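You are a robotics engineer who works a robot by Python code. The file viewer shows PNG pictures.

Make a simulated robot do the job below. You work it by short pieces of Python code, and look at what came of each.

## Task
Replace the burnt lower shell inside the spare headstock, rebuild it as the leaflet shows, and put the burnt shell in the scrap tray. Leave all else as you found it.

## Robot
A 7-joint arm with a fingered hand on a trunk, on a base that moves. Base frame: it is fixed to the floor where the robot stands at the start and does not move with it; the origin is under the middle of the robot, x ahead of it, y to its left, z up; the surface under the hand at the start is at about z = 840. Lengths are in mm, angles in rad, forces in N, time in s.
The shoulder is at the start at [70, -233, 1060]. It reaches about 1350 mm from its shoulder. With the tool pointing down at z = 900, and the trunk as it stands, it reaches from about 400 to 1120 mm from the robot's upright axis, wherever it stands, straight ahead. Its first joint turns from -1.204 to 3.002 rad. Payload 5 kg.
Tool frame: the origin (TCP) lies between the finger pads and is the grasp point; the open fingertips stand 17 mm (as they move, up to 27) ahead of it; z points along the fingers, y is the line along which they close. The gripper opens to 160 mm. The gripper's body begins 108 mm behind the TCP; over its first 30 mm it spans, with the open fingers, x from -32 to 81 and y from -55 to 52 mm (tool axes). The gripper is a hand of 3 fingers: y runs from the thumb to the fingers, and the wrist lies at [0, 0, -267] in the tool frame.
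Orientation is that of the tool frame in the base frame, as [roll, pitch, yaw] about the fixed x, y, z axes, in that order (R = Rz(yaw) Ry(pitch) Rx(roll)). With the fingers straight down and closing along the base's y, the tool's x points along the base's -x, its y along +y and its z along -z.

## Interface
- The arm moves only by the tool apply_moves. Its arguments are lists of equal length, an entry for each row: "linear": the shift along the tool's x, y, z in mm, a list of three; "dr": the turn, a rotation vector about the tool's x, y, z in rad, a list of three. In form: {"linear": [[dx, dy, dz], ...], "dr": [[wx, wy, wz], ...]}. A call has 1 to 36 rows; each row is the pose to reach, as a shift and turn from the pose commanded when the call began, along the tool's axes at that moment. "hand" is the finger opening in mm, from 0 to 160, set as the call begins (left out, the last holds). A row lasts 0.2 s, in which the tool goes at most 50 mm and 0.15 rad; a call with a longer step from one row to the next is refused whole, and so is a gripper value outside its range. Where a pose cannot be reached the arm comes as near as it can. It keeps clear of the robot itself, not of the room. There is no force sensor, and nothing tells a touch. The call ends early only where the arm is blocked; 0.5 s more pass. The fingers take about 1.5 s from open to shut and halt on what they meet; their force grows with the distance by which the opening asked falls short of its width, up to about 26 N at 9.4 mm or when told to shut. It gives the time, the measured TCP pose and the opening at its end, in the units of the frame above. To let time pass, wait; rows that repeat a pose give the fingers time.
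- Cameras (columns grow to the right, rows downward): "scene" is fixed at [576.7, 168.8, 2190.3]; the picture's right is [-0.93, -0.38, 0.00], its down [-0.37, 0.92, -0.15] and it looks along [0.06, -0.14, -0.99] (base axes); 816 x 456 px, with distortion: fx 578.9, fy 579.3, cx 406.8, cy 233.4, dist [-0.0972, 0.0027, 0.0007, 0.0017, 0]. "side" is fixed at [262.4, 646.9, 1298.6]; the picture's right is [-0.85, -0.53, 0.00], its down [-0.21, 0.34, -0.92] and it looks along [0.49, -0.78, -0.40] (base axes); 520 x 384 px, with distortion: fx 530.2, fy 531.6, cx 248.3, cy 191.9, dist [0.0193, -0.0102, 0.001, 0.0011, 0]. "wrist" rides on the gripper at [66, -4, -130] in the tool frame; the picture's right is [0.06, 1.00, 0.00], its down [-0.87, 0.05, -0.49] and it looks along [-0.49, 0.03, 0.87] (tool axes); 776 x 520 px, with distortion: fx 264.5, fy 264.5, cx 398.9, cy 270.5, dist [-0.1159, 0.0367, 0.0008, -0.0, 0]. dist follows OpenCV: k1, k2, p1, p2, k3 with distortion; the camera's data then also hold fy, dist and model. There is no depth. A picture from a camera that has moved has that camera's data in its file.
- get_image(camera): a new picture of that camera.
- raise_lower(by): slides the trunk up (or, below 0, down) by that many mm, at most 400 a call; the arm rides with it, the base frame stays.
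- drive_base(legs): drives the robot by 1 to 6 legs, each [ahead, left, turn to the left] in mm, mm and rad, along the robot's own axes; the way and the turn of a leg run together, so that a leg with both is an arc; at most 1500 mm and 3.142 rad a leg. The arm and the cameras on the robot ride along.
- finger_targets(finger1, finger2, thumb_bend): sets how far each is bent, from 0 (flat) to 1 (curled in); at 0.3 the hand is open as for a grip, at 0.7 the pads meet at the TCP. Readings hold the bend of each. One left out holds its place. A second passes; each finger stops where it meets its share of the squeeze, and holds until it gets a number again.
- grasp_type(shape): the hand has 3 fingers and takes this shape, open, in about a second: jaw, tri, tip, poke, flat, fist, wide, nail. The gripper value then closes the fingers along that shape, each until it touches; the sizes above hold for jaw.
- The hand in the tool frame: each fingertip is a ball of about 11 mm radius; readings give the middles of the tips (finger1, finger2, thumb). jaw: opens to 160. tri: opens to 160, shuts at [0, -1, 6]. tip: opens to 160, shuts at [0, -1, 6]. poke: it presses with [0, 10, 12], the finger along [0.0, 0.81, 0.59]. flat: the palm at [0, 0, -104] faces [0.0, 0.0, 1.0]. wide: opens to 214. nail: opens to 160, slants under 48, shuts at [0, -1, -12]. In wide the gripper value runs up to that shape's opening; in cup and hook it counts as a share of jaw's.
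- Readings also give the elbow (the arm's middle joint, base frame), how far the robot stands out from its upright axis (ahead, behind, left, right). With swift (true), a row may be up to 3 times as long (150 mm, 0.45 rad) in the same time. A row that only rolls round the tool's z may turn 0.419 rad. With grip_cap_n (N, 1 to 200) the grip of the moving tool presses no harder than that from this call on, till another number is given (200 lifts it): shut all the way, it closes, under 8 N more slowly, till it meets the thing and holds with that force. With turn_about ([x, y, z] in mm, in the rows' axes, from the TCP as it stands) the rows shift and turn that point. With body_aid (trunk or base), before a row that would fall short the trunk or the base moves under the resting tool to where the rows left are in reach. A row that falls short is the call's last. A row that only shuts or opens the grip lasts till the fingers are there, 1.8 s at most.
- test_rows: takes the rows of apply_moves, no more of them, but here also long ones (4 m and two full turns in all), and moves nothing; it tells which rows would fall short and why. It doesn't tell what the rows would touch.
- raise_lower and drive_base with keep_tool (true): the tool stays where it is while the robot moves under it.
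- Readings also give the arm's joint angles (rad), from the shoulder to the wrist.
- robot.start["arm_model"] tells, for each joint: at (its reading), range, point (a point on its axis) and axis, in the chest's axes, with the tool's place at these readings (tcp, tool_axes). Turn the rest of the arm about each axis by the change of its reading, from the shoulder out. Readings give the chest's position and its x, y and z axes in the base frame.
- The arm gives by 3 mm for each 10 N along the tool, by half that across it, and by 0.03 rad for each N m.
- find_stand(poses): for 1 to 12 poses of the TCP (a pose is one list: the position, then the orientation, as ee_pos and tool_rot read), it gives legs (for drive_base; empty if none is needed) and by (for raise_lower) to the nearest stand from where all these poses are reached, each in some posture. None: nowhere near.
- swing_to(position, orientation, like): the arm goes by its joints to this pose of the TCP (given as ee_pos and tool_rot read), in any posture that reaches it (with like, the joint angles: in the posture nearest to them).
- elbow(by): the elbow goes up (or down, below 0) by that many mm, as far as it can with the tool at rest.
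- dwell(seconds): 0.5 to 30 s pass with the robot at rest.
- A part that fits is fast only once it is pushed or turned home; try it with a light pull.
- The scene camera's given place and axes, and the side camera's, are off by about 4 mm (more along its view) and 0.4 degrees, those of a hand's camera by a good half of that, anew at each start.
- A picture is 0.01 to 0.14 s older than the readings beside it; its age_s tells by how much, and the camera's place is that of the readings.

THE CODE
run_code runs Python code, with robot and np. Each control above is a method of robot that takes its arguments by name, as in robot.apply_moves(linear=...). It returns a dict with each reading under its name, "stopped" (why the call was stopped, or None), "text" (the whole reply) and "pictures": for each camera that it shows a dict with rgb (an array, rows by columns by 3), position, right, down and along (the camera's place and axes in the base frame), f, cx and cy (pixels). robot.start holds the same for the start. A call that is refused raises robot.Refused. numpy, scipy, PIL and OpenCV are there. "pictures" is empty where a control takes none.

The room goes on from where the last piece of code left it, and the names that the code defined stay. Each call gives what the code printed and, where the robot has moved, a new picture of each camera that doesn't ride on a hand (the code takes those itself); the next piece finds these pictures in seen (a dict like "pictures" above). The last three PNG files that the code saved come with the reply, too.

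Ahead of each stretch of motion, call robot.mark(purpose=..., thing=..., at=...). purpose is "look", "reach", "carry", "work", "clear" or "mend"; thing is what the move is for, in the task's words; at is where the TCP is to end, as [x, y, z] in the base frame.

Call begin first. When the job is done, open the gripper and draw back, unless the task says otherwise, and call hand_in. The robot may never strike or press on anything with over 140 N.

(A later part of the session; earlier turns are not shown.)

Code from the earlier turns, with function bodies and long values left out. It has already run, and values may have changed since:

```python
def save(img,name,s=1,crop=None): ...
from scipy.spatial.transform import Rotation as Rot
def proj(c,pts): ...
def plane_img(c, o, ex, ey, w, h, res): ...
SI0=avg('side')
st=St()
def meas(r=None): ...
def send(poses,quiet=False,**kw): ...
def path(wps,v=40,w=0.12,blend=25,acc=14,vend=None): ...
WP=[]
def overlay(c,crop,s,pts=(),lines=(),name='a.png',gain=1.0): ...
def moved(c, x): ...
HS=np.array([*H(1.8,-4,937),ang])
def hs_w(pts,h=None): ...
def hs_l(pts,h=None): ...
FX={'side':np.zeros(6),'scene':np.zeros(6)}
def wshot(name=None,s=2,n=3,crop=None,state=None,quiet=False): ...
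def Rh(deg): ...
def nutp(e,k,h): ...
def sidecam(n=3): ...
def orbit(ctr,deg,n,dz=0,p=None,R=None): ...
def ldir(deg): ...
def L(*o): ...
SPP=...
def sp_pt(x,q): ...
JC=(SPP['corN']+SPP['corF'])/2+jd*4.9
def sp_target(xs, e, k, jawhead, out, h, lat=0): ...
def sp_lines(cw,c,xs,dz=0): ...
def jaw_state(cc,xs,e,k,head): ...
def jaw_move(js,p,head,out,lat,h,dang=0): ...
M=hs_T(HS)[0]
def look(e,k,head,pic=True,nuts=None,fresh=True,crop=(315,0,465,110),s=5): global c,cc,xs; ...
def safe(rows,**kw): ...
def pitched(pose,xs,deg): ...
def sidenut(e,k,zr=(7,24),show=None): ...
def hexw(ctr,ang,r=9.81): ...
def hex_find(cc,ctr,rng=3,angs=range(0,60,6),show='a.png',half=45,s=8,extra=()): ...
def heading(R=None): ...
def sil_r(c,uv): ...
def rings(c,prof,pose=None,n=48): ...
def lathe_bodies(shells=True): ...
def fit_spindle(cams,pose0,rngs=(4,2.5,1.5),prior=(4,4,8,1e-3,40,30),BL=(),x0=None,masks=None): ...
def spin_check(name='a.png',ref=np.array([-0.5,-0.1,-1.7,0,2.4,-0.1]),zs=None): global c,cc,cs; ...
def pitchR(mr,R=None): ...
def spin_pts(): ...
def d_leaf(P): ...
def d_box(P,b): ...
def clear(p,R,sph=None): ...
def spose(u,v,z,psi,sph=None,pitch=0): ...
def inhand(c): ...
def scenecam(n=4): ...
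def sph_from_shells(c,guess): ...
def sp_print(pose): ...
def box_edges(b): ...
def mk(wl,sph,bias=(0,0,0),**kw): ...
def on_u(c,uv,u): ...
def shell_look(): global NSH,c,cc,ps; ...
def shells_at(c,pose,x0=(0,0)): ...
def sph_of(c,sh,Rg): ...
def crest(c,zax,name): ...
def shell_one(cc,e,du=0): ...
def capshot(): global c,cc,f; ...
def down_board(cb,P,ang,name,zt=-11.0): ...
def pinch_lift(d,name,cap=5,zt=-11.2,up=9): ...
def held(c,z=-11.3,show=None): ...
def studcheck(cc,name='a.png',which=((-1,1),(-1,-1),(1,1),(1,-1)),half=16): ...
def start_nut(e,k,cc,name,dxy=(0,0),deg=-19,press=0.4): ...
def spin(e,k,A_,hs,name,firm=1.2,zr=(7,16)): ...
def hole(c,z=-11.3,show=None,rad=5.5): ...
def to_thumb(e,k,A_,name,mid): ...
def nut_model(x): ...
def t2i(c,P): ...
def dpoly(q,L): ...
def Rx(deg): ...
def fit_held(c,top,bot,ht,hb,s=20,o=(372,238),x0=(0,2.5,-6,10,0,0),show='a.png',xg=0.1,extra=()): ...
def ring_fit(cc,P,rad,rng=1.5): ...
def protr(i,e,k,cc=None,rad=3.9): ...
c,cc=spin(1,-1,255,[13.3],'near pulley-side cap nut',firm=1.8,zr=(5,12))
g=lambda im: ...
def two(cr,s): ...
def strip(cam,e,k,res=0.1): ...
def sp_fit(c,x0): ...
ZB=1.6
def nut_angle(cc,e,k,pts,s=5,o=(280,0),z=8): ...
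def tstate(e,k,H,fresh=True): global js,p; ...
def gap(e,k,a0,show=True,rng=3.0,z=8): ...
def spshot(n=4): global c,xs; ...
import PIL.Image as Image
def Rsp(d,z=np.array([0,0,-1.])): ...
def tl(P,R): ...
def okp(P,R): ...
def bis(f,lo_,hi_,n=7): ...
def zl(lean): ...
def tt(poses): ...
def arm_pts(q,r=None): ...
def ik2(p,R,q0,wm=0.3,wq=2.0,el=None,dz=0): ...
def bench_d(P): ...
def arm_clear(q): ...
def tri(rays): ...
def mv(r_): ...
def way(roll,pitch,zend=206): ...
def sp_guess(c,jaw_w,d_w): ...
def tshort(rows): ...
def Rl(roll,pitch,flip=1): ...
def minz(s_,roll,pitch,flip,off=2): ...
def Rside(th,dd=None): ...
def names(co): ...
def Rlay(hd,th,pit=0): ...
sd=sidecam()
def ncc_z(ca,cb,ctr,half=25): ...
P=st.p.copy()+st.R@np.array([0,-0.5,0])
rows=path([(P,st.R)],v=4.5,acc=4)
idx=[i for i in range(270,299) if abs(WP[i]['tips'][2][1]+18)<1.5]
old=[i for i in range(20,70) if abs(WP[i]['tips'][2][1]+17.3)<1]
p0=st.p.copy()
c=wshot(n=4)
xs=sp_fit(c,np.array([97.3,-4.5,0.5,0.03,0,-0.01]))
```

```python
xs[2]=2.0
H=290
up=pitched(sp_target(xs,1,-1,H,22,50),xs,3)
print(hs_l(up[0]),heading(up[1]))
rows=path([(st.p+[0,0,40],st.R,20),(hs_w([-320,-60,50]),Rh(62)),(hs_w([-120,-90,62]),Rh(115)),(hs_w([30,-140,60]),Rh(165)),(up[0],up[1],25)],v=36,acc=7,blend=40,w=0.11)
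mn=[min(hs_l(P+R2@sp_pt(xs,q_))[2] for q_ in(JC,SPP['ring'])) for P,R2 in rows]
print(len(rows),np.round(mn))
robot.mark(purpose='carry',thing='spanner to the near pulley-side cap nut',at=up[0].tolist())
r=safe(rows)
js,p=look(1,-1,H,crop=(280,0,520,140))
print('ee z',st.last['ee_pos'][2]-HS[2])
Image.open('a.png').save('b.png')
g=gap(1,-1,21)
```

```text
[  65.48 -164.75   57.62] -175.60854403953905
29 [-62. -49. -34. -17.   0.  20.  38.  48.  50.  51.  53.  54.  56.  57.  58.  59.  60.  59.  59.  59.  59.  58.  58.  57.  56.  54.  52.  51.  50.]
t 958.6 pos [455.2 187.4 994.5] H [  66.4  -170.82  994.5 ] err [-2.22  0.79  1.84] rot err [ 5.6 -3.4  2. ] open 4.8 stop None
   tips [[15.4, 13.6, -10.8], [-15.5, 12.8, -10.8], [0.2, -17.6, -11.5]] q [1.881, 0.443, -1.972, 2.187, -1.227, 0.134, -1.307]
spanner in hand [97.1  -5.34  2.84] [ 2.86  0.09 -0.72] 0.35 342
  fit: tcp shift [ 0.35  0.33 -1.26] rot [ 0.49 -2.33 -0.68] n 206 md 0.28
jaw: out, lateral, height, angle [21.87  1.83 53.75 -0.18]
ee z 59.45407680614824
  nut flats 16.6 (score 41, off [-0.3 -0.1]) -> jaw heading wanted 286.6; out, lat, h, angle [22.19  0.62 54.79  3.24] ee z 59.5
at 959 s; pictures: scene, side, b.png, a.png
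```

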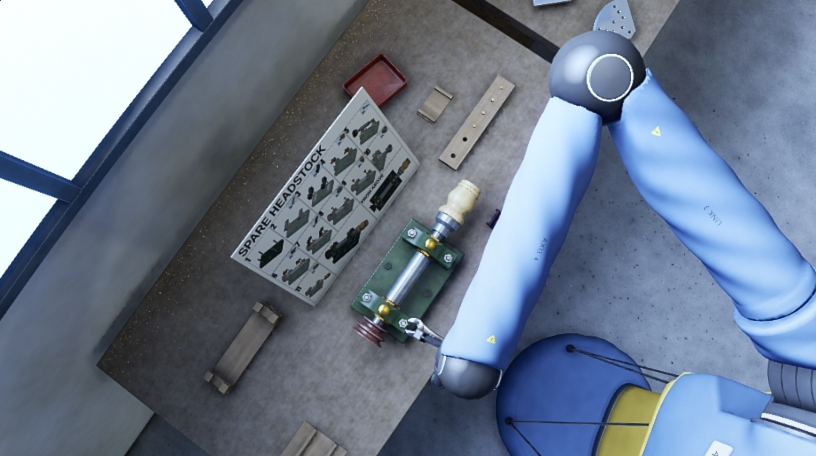

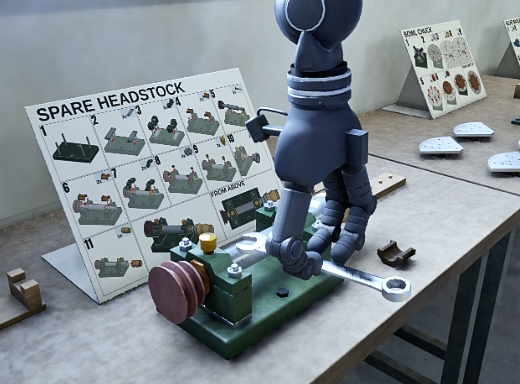

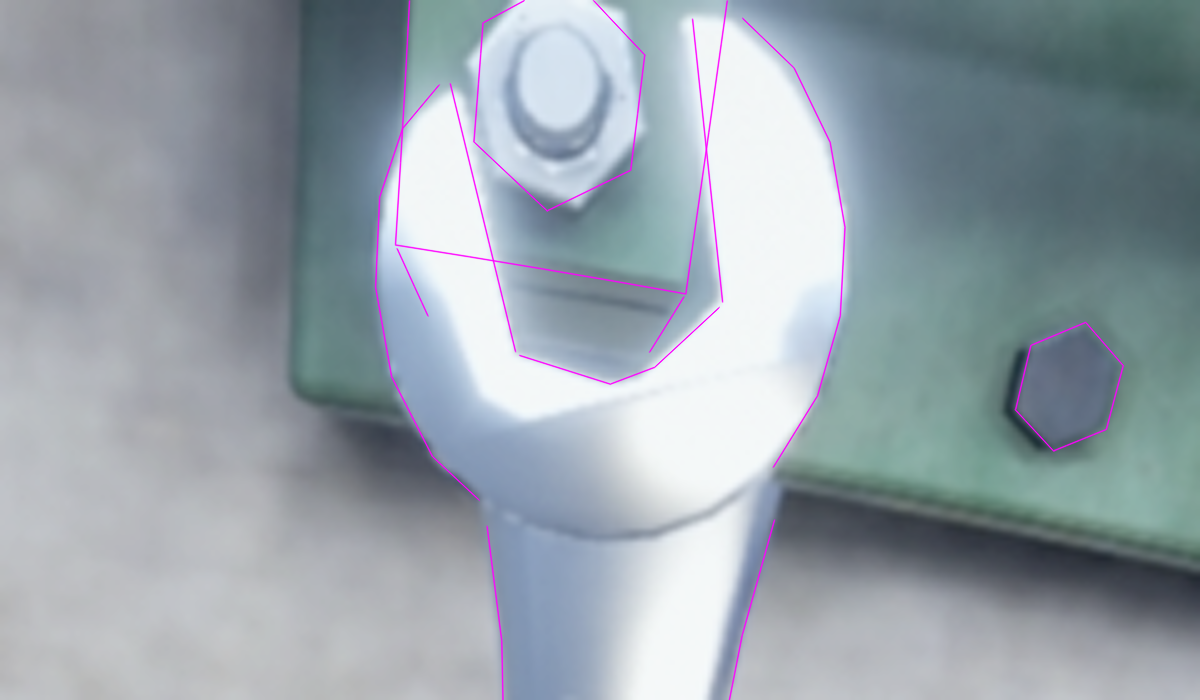

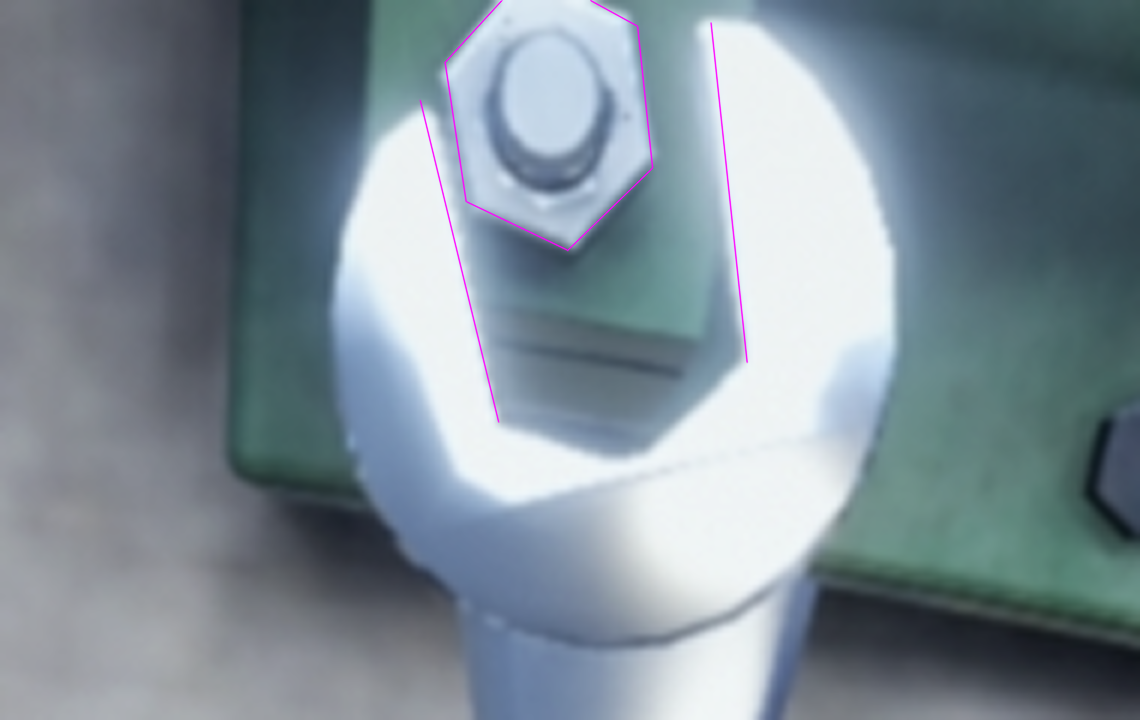

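```python
H=287.5
js,p=jaw_state(cc,xs,1,-1,H);print(js, g[0])
js[2]=53.5
t1=jaw_move(js,p,H,24,0,5.9)
robot.mark(purpose='work',thing='spanner on the near pulley-side cap nut',at=t1[0].tolist())
r=safe(path([(t1[0]+[0,0,22],t1[1],14),(t1[0]+[0,0,6],t1[1],8),(t1[0],t1[1],4)],v=14,acc=5,blend=5))
js,p=look(1,-1,H,nuts=(),crop=(280,0,520,140))
print('ee z',st.last['ee_pos'][2]-HS[2])
s_=sidecam(10);overlay(s_,(205,245,295,305),12,lines=sp_lines(cc,s_,xs,ZB)[:2],name='b.png')
```

```text
[21.93  0.87 53.75  2.32] [22.19  0.62 54.79  3.24]
t 961.2 pos [455.1 190.8 946.2] H [  69.7  -171.66  946.2 ] err [-0.7   1.36  1.14] rot err [ 2.1 -5.   3.6] open 4.5 stop None
   tips [[15.4, 13.6, -10.8], [-14.8, 13.7, -9.6], [0.1, -18.1, -12.1]] q [1.813, 0.422, -2.012, 2.162, -1.201, 0.056, -1.278]
spanner in hand [97.38 -4.78  2.81] [ 3.07  0.28 -0.85] 0.35 340
  fit: tcp shift [-0.56  0.86 -0.22] rot [-1.3  -3.51  0.2 ] n 177 md 0.14
jaw: out, lateral, height, angle [23.98 -0.44  5.29  0.35]
ee z 11.154076806148282
at 961 s; pictures: scene, side, a.png, b.png
```

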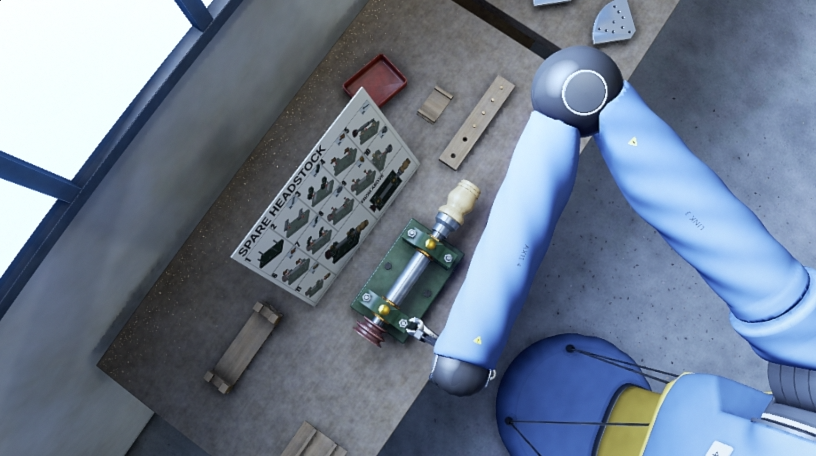

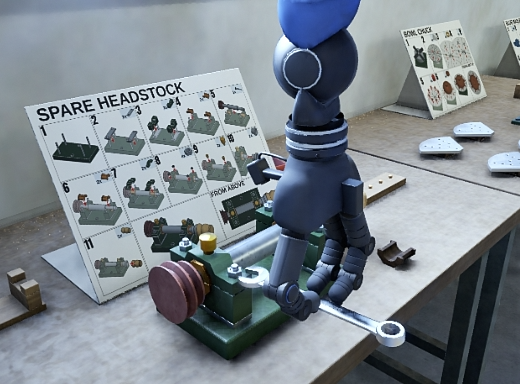

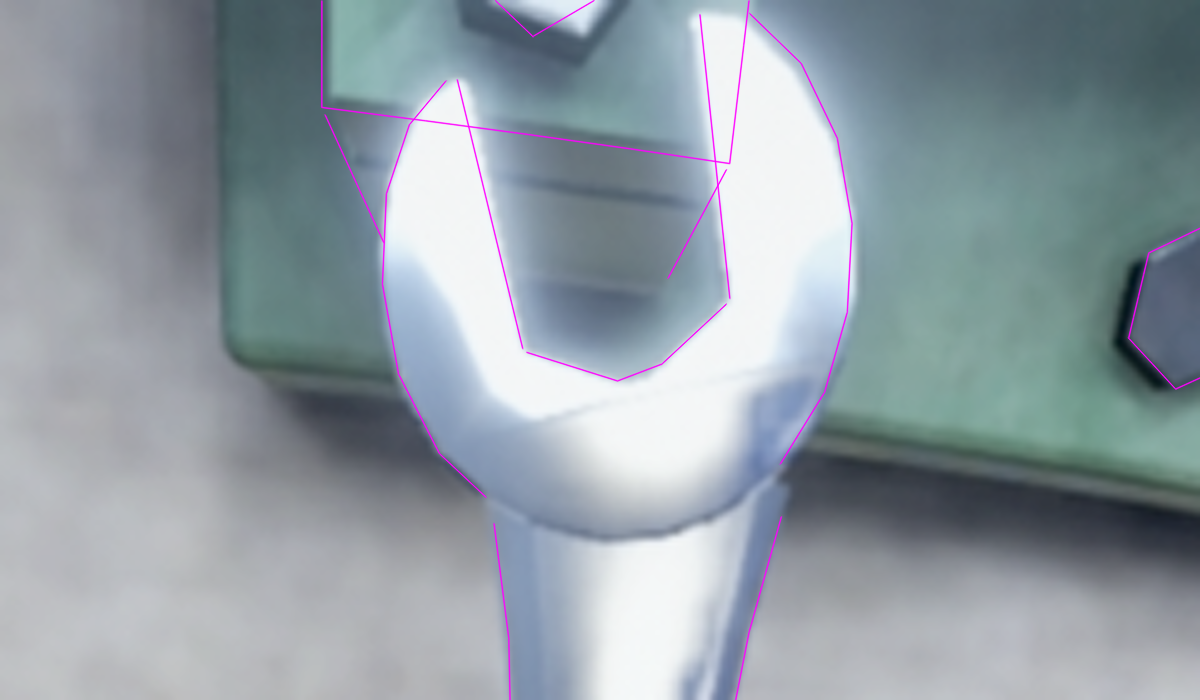

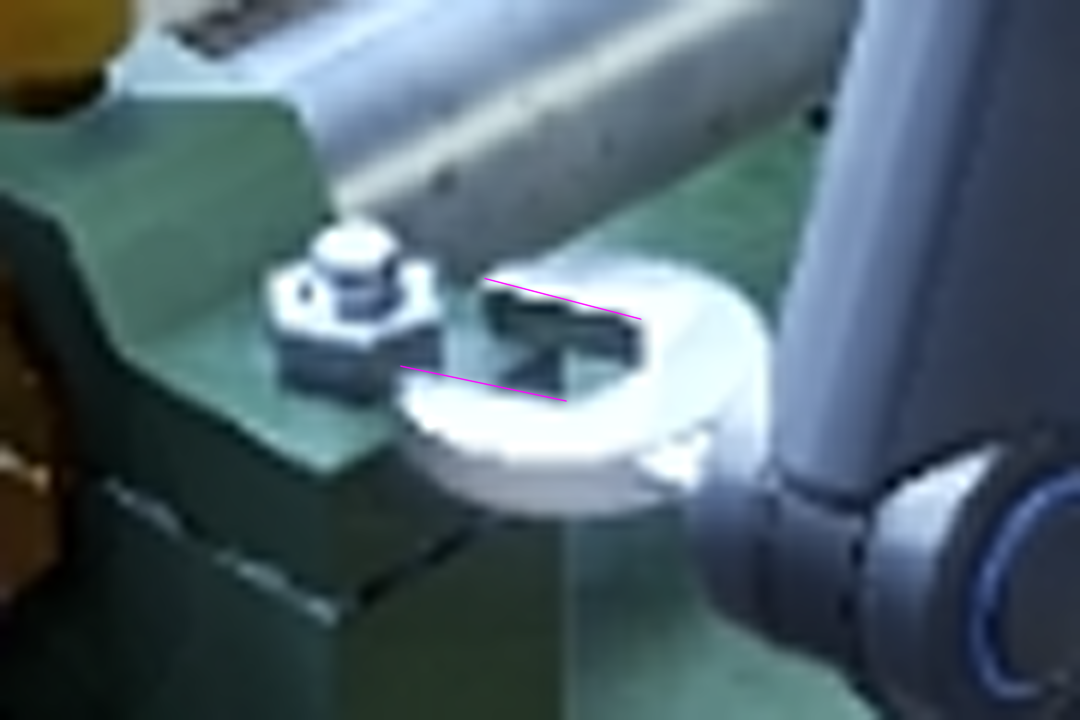

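```python
t0=jaw_move(js,p,H,js[0]-2,-0.2,js[2]+0.8,0);t1=jaw_move(js,p,H,1.0,-0.2,js[2]+0.8,0)
r=send([t0]+[(t0[0]+(t1[0]-t0[0])*s,t1[1]) for s in(0.12,0.26,0.42,0.58,0.74,0.9,1)])
a_=tstate(1,-1,H)
print('ee z',st.last['ee_pos'][2]-HS[2])
s_=sidecam(10);overlay(s_,(205,245,295,305),12,lines=sp_lines(cc,s_,xs,ZB)[:2],name='b.png')
```

```text
t 963.1 pos [476.4 193.7 947. ] H [  77.18 -151.51  947.  ] err [-2.35  1.4   1.14] rot err [-0.5  2.6  3.8] open 4.5 stop None
   tips [[14.3, 13.8, -10.4], [-14.8, 13.7, -9.6], [0.1, -18.1, -12.1]] q [1.81, 0.415, -2.011, 2.105, -1.206, 0.082, -1.316]
spanner in hand [97.31 -4.94  2.65] [ 3.51  0.47 -1.35] 0.27 304
  fit: tcp shift [-0.66  0.88 -0.93] rot [-1.71 -0.5  -0.03] n 153 md 0.17
jaw: out, lateral, height, angle [2.34 0.11 5.09 0.34]
  jaw heading 287.8  nut flats 19.1 (score 37)  hand err tool [-2.6 -0.9 -1. ] [-1.8 -1.1 -1.2] yaw err 0.22 tips [[14.3, 13.8, -10.4], [-14.8, 13.7, -9.6], [0.1, -18.1, -12.1]]
ee z 11.954076806148237
at 963 s; pictures: scene, side, a.png, b.png
```

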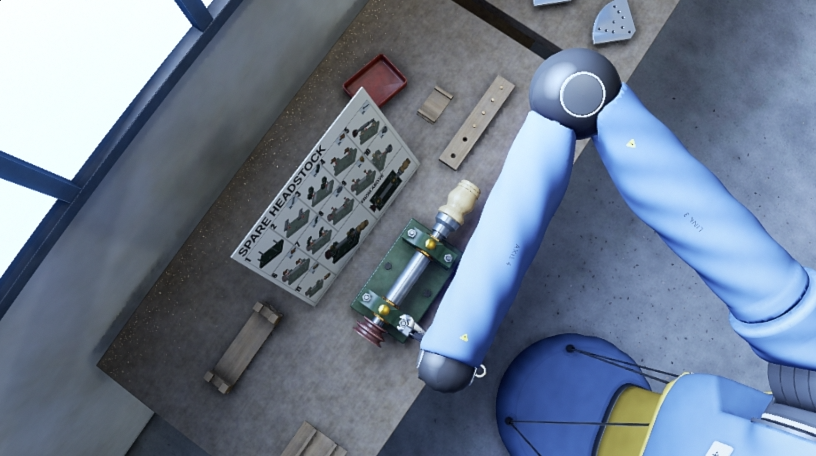

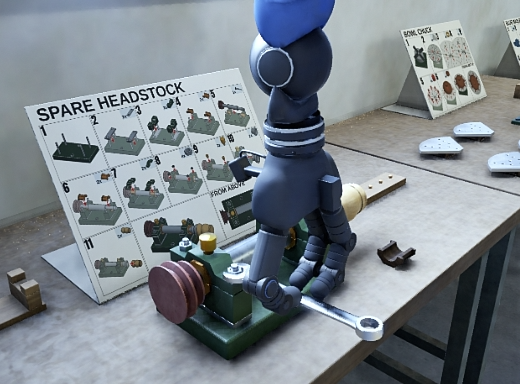

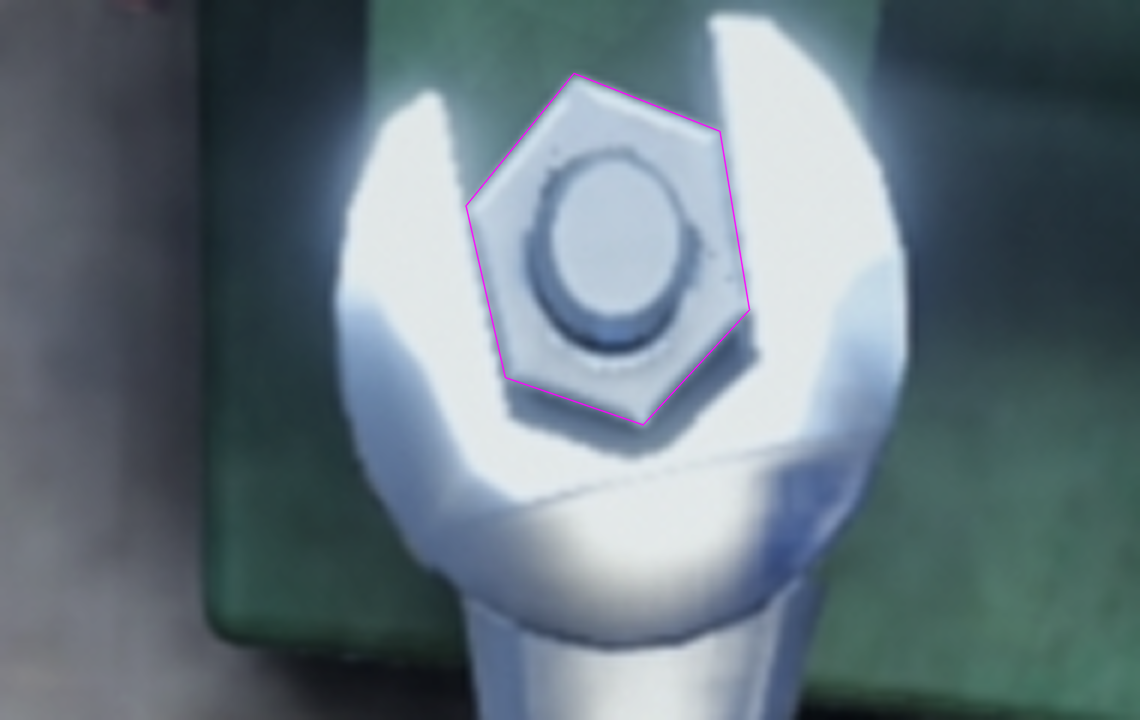

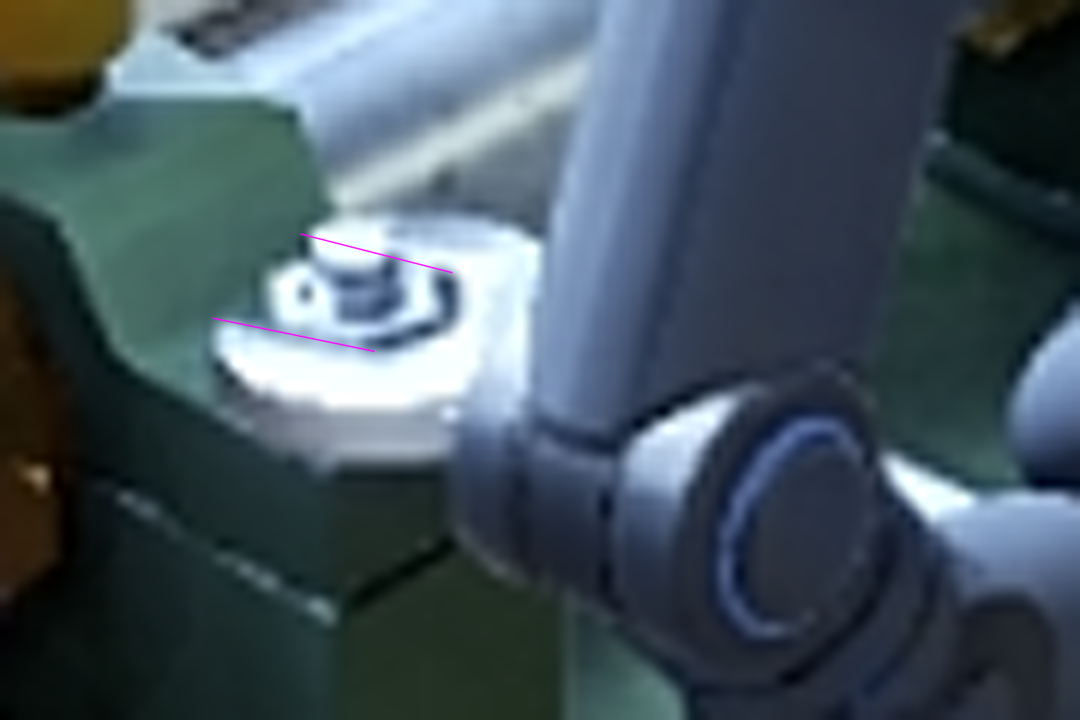

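```python
TL=[]
def tstate2(e,k,fresh=True,show=True):
    "nut relative to the hand and in the room, from one picture"
    global js,p,PN
    js,p=look(e,k,H,nuts=(),crop=(280,0,500,120),fresh=fresh,pic=False)
    pe,Re=meas()
    P,a,s_=hex_find(cc,nutp(e,k,8),rng=2,show=None,angs=range(0,60,4));PN=P
    rot=np.degrees(Rot.from_matrix(c['R']@st.R.T).as_rotvec()[2])
    dj=p-P;out=-dj@ldir(H);lat=dj@ldir(H+90)
    hn=H+((a+30-H+30)%60-30)
    TL.append(dict(e=e,k=k,H=H,nut=hn,jaw=H+js[3],xs=xs.copy(),tips=st.last['fingertips'],rot=rot,err=st.R.T@(c['tcp']-st.p),t=st.last['t']))
    print('  cmd %.1f jaw %.1f nut %.1f (flats %.1f, score %.0f) out %.1f lat %.1f h %.1f | lag tool'%(H,H+js[3],hn,a,s_,out,lat,js[2]),np.round(st.R.T@(c['tcp']-st.p),1),'yaw %.2f'%rot,'tips y',[t[1] for t in st.last['fingertips']],'z',[t[2] for t in st.last['fingertips']])
    if show: overlay(cc,(300,0,490,120),4,lines=[proj(cc,hexw(P,a+30))],name='a.png',gain=0.8)
    return out,lat
def turn2(deg,rate=4,push=0.0,dz=0.0):
    global H
    ctr=st.p+st.R@cc['R'].T@(PN-cc['tcp'])
    n=max(int(np.ceil(abs(deg)/rate))+2,3);w=np.array([min(1,0.4+0.3*i,0.5+0.5*(n-1-i)) for i in range(n)]);s=np.cumsum(w)/w.sum();rows=[]
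    for i,a in enumerate(s):
        f=min(1,(i+1)/3);rows+=orbit(ctr+ldir(H)*push*f*0,deg*a,1,p=st.p+ldir(H)*push*f+[0,0,dz*f])
    r=safe(rows,quiet=True);H+=deg
    return r
tstate2(1,-1,fresh=False,show=False)
robot.mark(purpose='work',thing='tighten the near pulley-side cap nut',at=orbit(nutp(1,-1,0),-25,1)[0][0].tolist())
turn2(-25,push=0.5)
tstate2(1,-1)
```

```text
spanner in hand [97.28 -4.95  2.5 ] [ 3.85  0.55 -1.37] 0.26 302
  fit: tcp shift [-0.66  0.88 -0.93] rot [-1.71 -0.5  -0.03] n 153 md 0.17
jaw: out, lateral, height, angle [2.36 0.14 5.25 0.35]
  cmd 287.5 jaw 287.9 nut 289.1 (flats 19.1, score 37) out 2.7 lat 0.2 h 5.2 | lag tool [-2.7 -1.7 -2.1] yaw 0.08 tips y [13.8, 13.7, -18.1] z [-10.4, -9.6, -12.1]
spanner in hand [97.26 -4.58  2.26] [ 3.75  0.57 -1.01] 0.27 317
  fit: tcp shift [-0.41  1.7  -1.39] rot [ 0.1  -2.65  2.11] n 49 md 0.21
jaw: out, lateral, height, angle [ 1.14 -0.57  5.03  0.05]
  cmd 262.5 jaw 262.6 nut 264.0 (flats 54.0, score 37) out 1.4 lat 0.0 h 5.0 | lag tool [-3.   0.5 -1.5] yaw 0.00 tips y [13.8, 13.7, -18.1] z [-10.4, -9.6, -12.1]
at 965 s; pictures: scene, side, a.png
```

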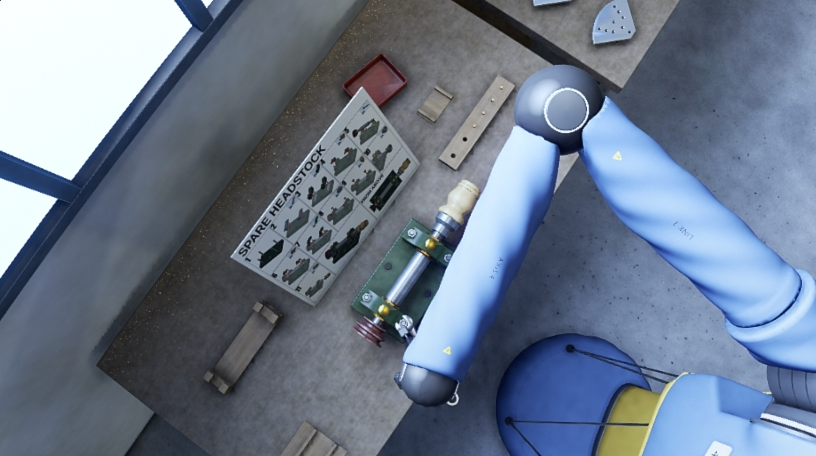

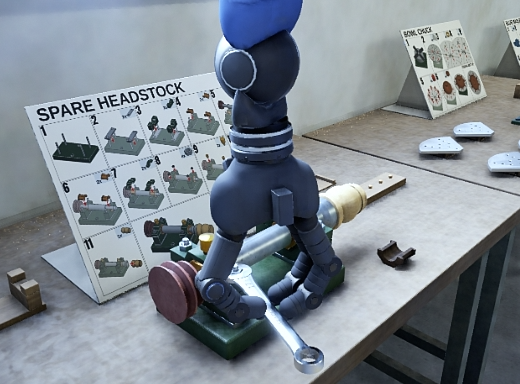

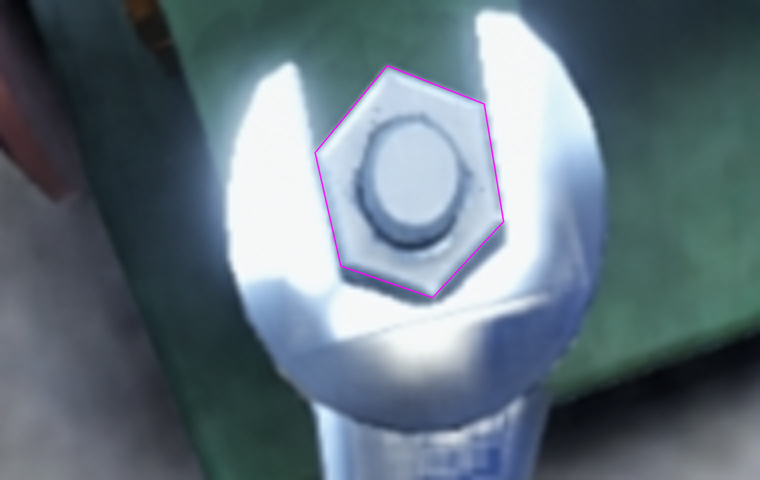

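```python
robot.mark(purpose='work',thing='tighten the near pulley-side cap nut',at=orbit(nutp(1,-1,0),-30,1)[0][0].tolist())
for dg in(-15,-12):
    turn2(dg,rate=3.5)
    o_,l_=tstate2(1,-1)
    if TL[-1]['nut']-H>3.5 or abs(TL[-1]['tips'][0][1]-13.8)>1.8 or abs(np.degrees(xs[3])-3.5)>4: break
```

```text
spanner in hand [95.98 -4.35  2.52] [ 3.41  0.75 -0.92] 0.33 303
  fit: tcp shift [-0.91  1.79  0.22] rot [-1.21 -1.24  0.23] n 23 md 0.16
jaw: out, lateral, height, angle [ 1.56 -0.35  6.27 -0.23]
  cmd 247.5 jaw 247.3 nut 248.4 (flats 38.4, score 40) out 3.0 lat 0.3 h 6.3 | lag tool [-2.6  0.3 -1.3] yaw -0.08 tips y [13.8, 13.7, -18.1] z [-10.4, -9.6, -12.1]
spanner in hand [97.19 -4.67  2.76] [ 3.89  0.8  -1.35] 0.36 315
  fit: tcp shift [-0.7  -0.17 -0.06] rot [-0.68  0.28  0.29] n 28 md 0.36
jaw: out, lateral, height, angle [ 1.32 -0.73  4.99  0.06]
  cmd 235.5 jaw 235.6 nut 235.7 (flats 25.7, score 42) out 1.7 lat 0.4 h 5.0 | lag tool [-1.9  0.1 -1.1] yaw -0.21 tips y [13.8, 13.7, -18.1] z [-10.4, -9.6, -12.1]
at 971 s; pictures: scene, side, a.png
```

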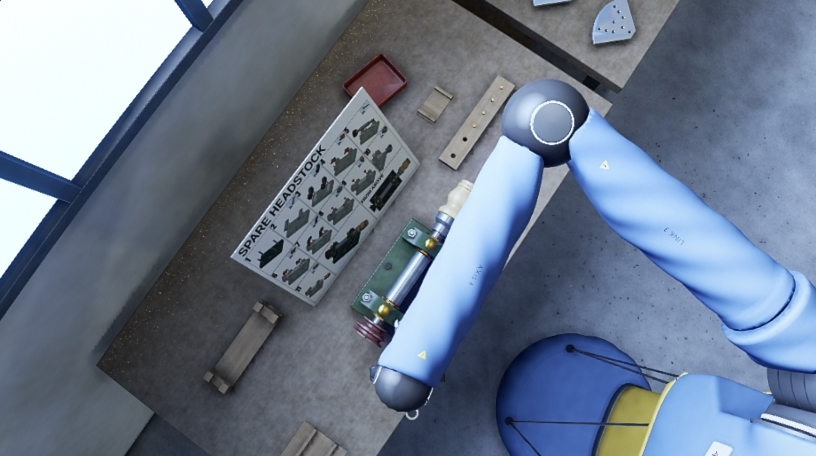

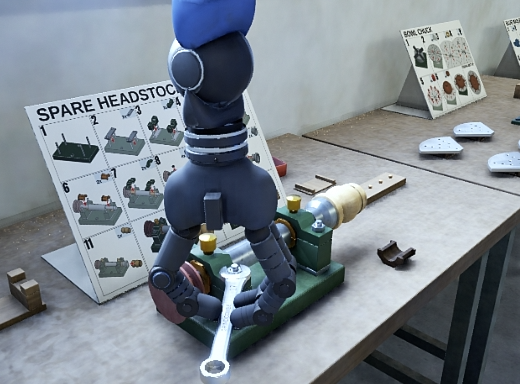

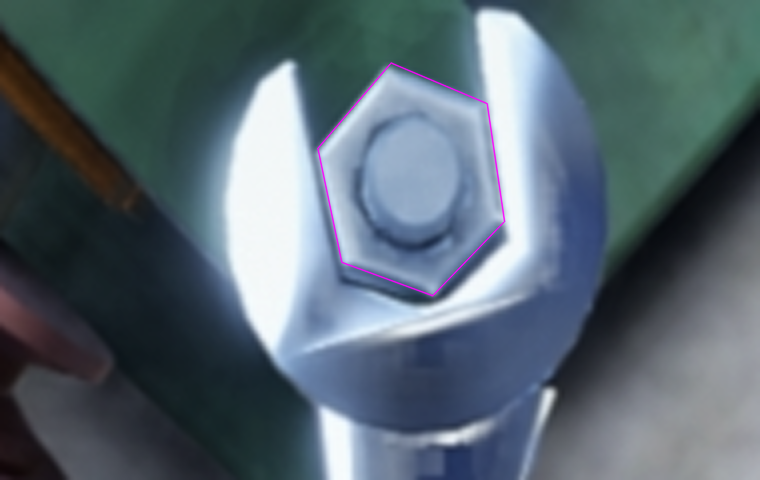

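```python
robot.mark(purpose='work',thing='tighten the near pulley-side cap nut',at=orbit(nutp(1,-1,0),-42,1)[0][0].tolist())
for dg in(-14,-14,-13):
    turn2(dg,rate=4)
    o_,l_=tstate2(1,-1)
    if TL[-1]['nut']-H>3.5 or abs(TL[-1]['tips'][0][1]-13.8)>1.5 or abs(np.degrees(xs[3])-3.5)>4 or abs(xs[0]-97)>2.5: break
```

```text
spanner in hand [97.13 -4.75  2.92] [ 4.17  0.89 -1.62] 0.33 304
  fit: tcp shift [-1.38 -0.85 -0.13] rot [-0.99  0.89  0.96] n 50 md 0.36
jaw: out, lateral, height, angle [ 1.02 -0.97  4.44  0.48]
  cmd 221.5 jaw 222.0 nut 222.9 (flats 12.9, score 42) out 1.7 lat 0.3 h 4.4 | lag tool [-1.8  0.3 -0.9] yaw -0.10 tips y [13.8, 13.7, -18.1] z [-10.4, -9.6, -12.1]
spanner in hand [96.97 -4.82  3.11] [ 4.54  0.77 -1.68] 0.3 303
  fit: tcp shift [-0.47 -2.03 -1.8 ] rot [-0.73  2.15  2.56] n 127 md 0.24
jaw: out, lateral, height, angle [ 2.51 -1.81  2.99  0.59]
  cmd 207.5 jaw 208.1 nut 209.0 (flats 59.0, score 46) out 0.5 lat 0.3 h 3.0 | lag tool [-1.8  1.4 -1.1] yaw -0.14 tips y [13.8, 13.4, -18.1] z [-10.4, -11.6, -12.1]
spanner in hand [97.21 -4.82  3.03] [ 4.49  0.49 -1.17] 0.38 313
  fit: tcp shift [-0.3   1.69 -0.22] rot [ 2.37 -1.57  5.66] n 113 md 0.31
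jaw: out, lateral, height, angle [0.2  2.2  5.41 0.12]
  cmd 194.5 jaw 194.6 nut 195.5 (flats 45.5, score 44) out 1.3 lat 0.2 h 5.4 | lag tool [-0.9  0.9 -1.8] yaw -0.30 tips y [13.8, 13.4, -18.1] z [-10.4, -11.6, -12.1]
at 980 s; pictures: scene, side, a.png
```

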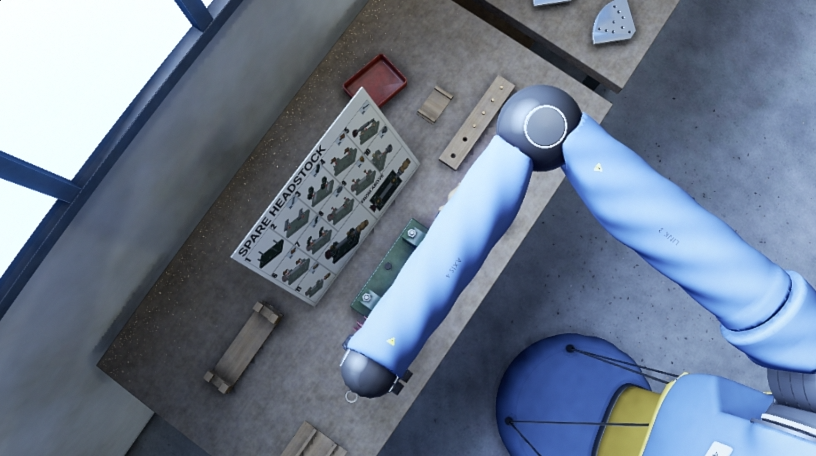

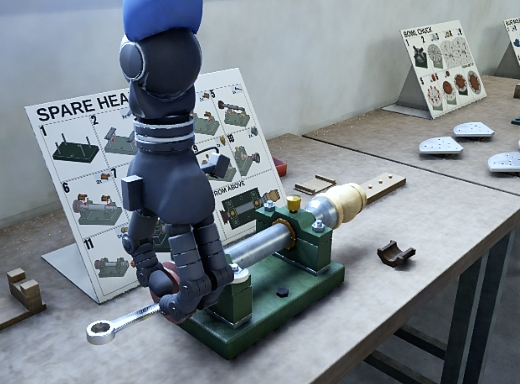

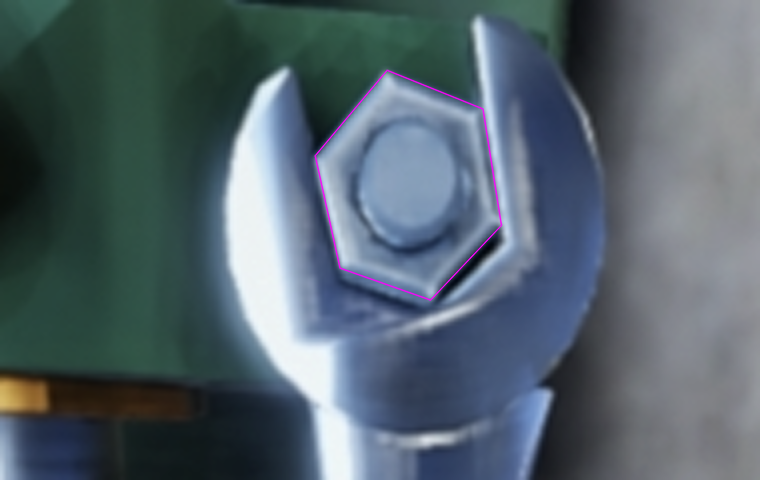

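```python
def nut_cmd(): return st.p+st.R@cc['R'].T@(PN-cc['tcp'])
def off_rows(out=24,dz=2.5,ease=0.8):
    ctr=nut_cmd();p1,R1=orbit(ctr,ease,1)[0]
    return [(p1-ldir(H)*d_+[0,0,z],R1) for d_,z in((1.5,0.2),(5,0.5),(11,0.8),(17,dz*.6),(out-1.3,dz))],ctr
rows,ctr=off_rows()
p1,R1=rows[-1]
n=17;w=np.array([min(1,0.3+0.25*i,0.35+0.25*(n-1-i)) for i in range(n)]);s=np.cumsum(w)/w.sum()
H2=315.5
for a_ in s: rows+=orbit(ctr,(H2-H-0.8)*a_,1,dz=6*np.sin(np.pi*a_)-1.5*a_,p=p1,R=R1)
print(hs_l(rows[-1][0]),tshort(rows))
robot.mark(purpose='work',thing='set the spanner anew on the near pulley-side cap nut',at=rows[-1][0].tolist())
r=safe(rows);H=H2
js,p=look(1,-1,H,nuts=(),crop=(280,0,520,140))
print('ee z',st.last['ee_pos'][2]-HS[2])
s_=sidecam(10);overlay(s_,(205,245,295,305),12,lines=sp_lines(cc,s_,xs,ZB)[:2],name='b.png')
print(sidenut(1,-1,zr=(6,10)))
sc2=scenecam(12);save(plane_img(sc2,nutp(1,-1,8)+M[:,0]*-18+M[:,1]*18,M[:,0],-M[:,1],36,36,0.1).astype(np.uint8),'t.png',1)
```

```text
[  15.1  -145.79   11.82] ok
t 986.8 pos [464.8 134.9 946.2] H [  17.26 -149.99  946.2 ] err [-0.32  1.57 -0.66] rot err [-0.5 -1.8  1.1] open 0.0 stop None
   tips [[14.3, 3.6, -12.0], [-14.3, 2.7, -13.7], [0.3, -6.1, -14.2]] q [1.873, 0.487, -2.103, 2.187, -1.168, 0.04, -1.82]
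spanner in hand [97.42 -6.77  2.89] [ 4.42  0.42 -1.41] 0.46 82
  fit: tcp shift [0.76 0.14 0.71] rot [-0.74 -4.81 -0.47] n 231 md 0.2
jaw: out, lateral, height, angle [22.03  2.31  5.72  0.43]
ee z 11.154076806148282
(np.float64(45.1), np.float64(8.11), np.float64(60.6))
at 991 s; pictures: scene, side, a.png, b.png, t.png
```

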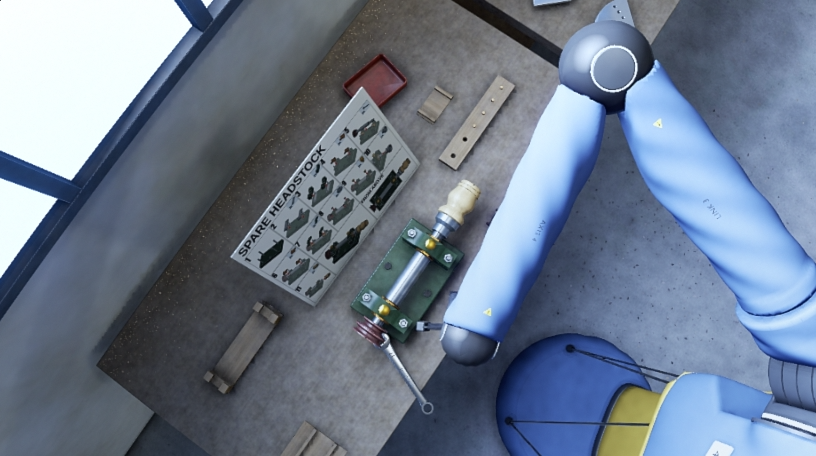

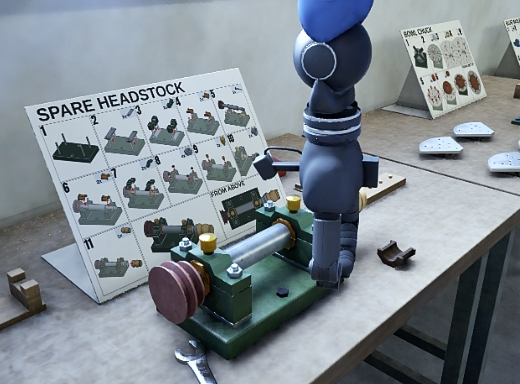

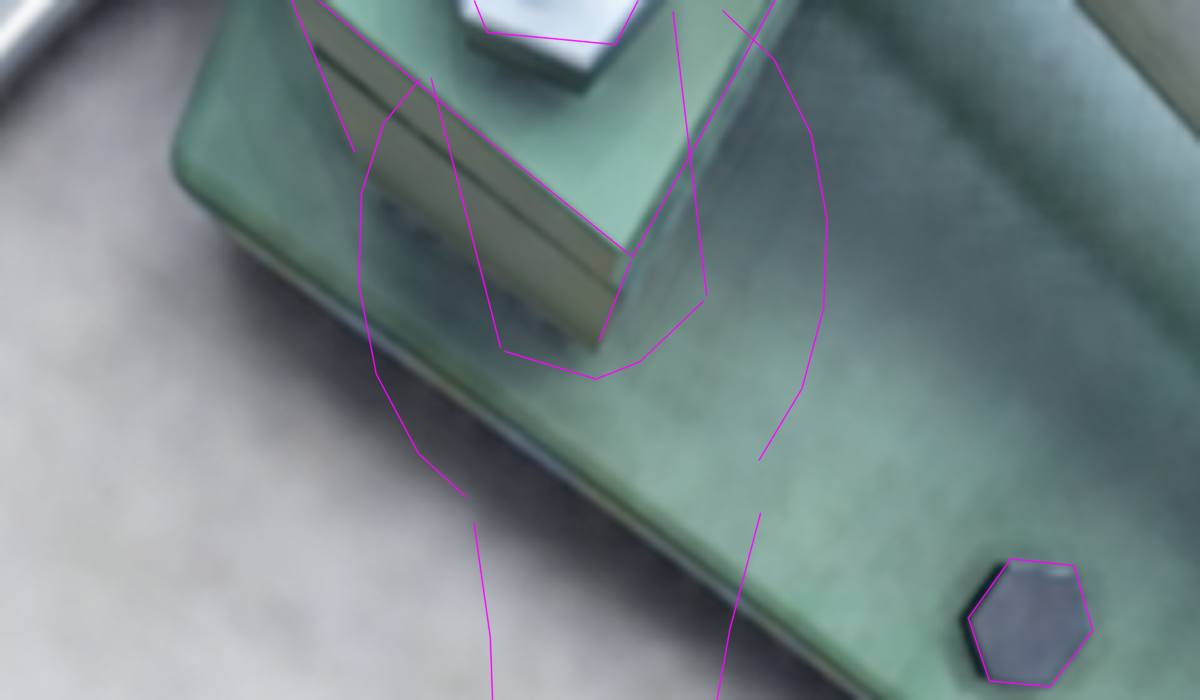

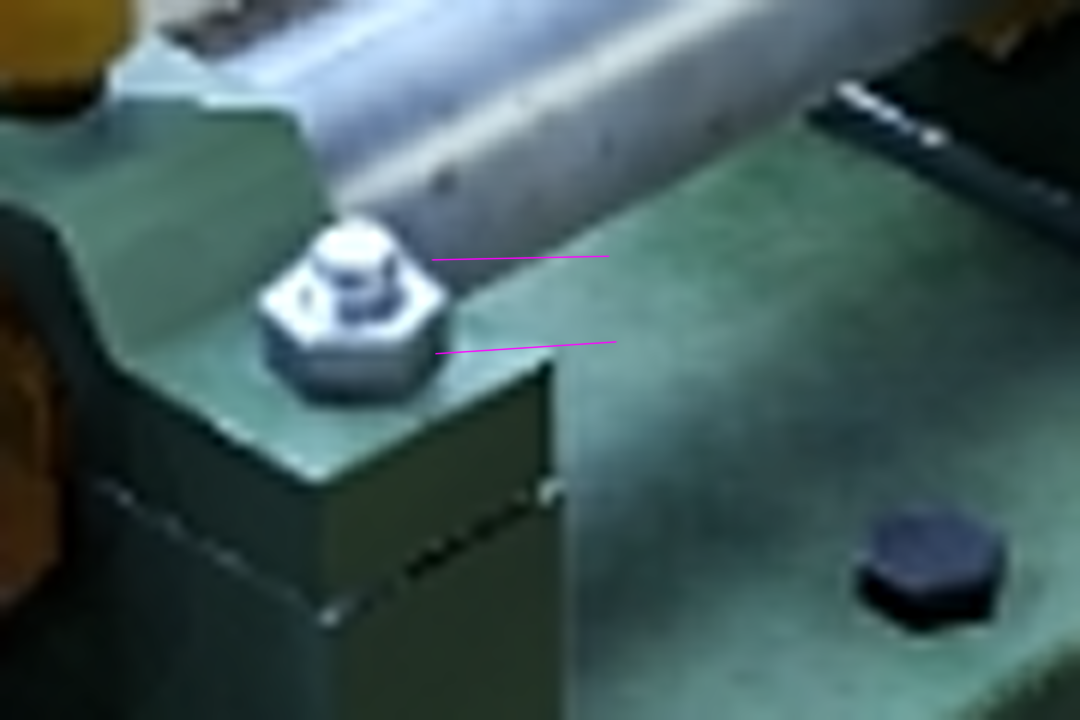

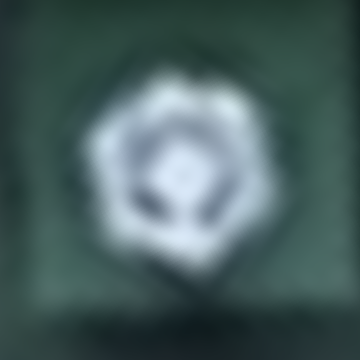

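```python
sN=sidecam(24);s0_=moved(SI0,FX['side'])
def crop_up(cam,box,s=10): return np.array(Image.fromarray(cam['rgb'][box[1]:box[3],box[0]:box[2]].astype(np.uint8)).resize(((box[2]-box[0])*s,(box[3]-box[1])*s),Image.BICUBIC))
box=(165,228,260,312)
save(np.concatenate([crop_up(x,box,6) for x in(s0_,sd,sN)],1),'a.png')
box2=(250,192,340,276)
save(np.concatenate([crop_up(x,box2,6) for x in(s0_,sd,sN)],1),'b.png')
save(scenecam(6)['rgb'],'t.png',7,(340,300,470,430))
```

```text
at 994 s; pictures: a.png, b.png, t.png
```

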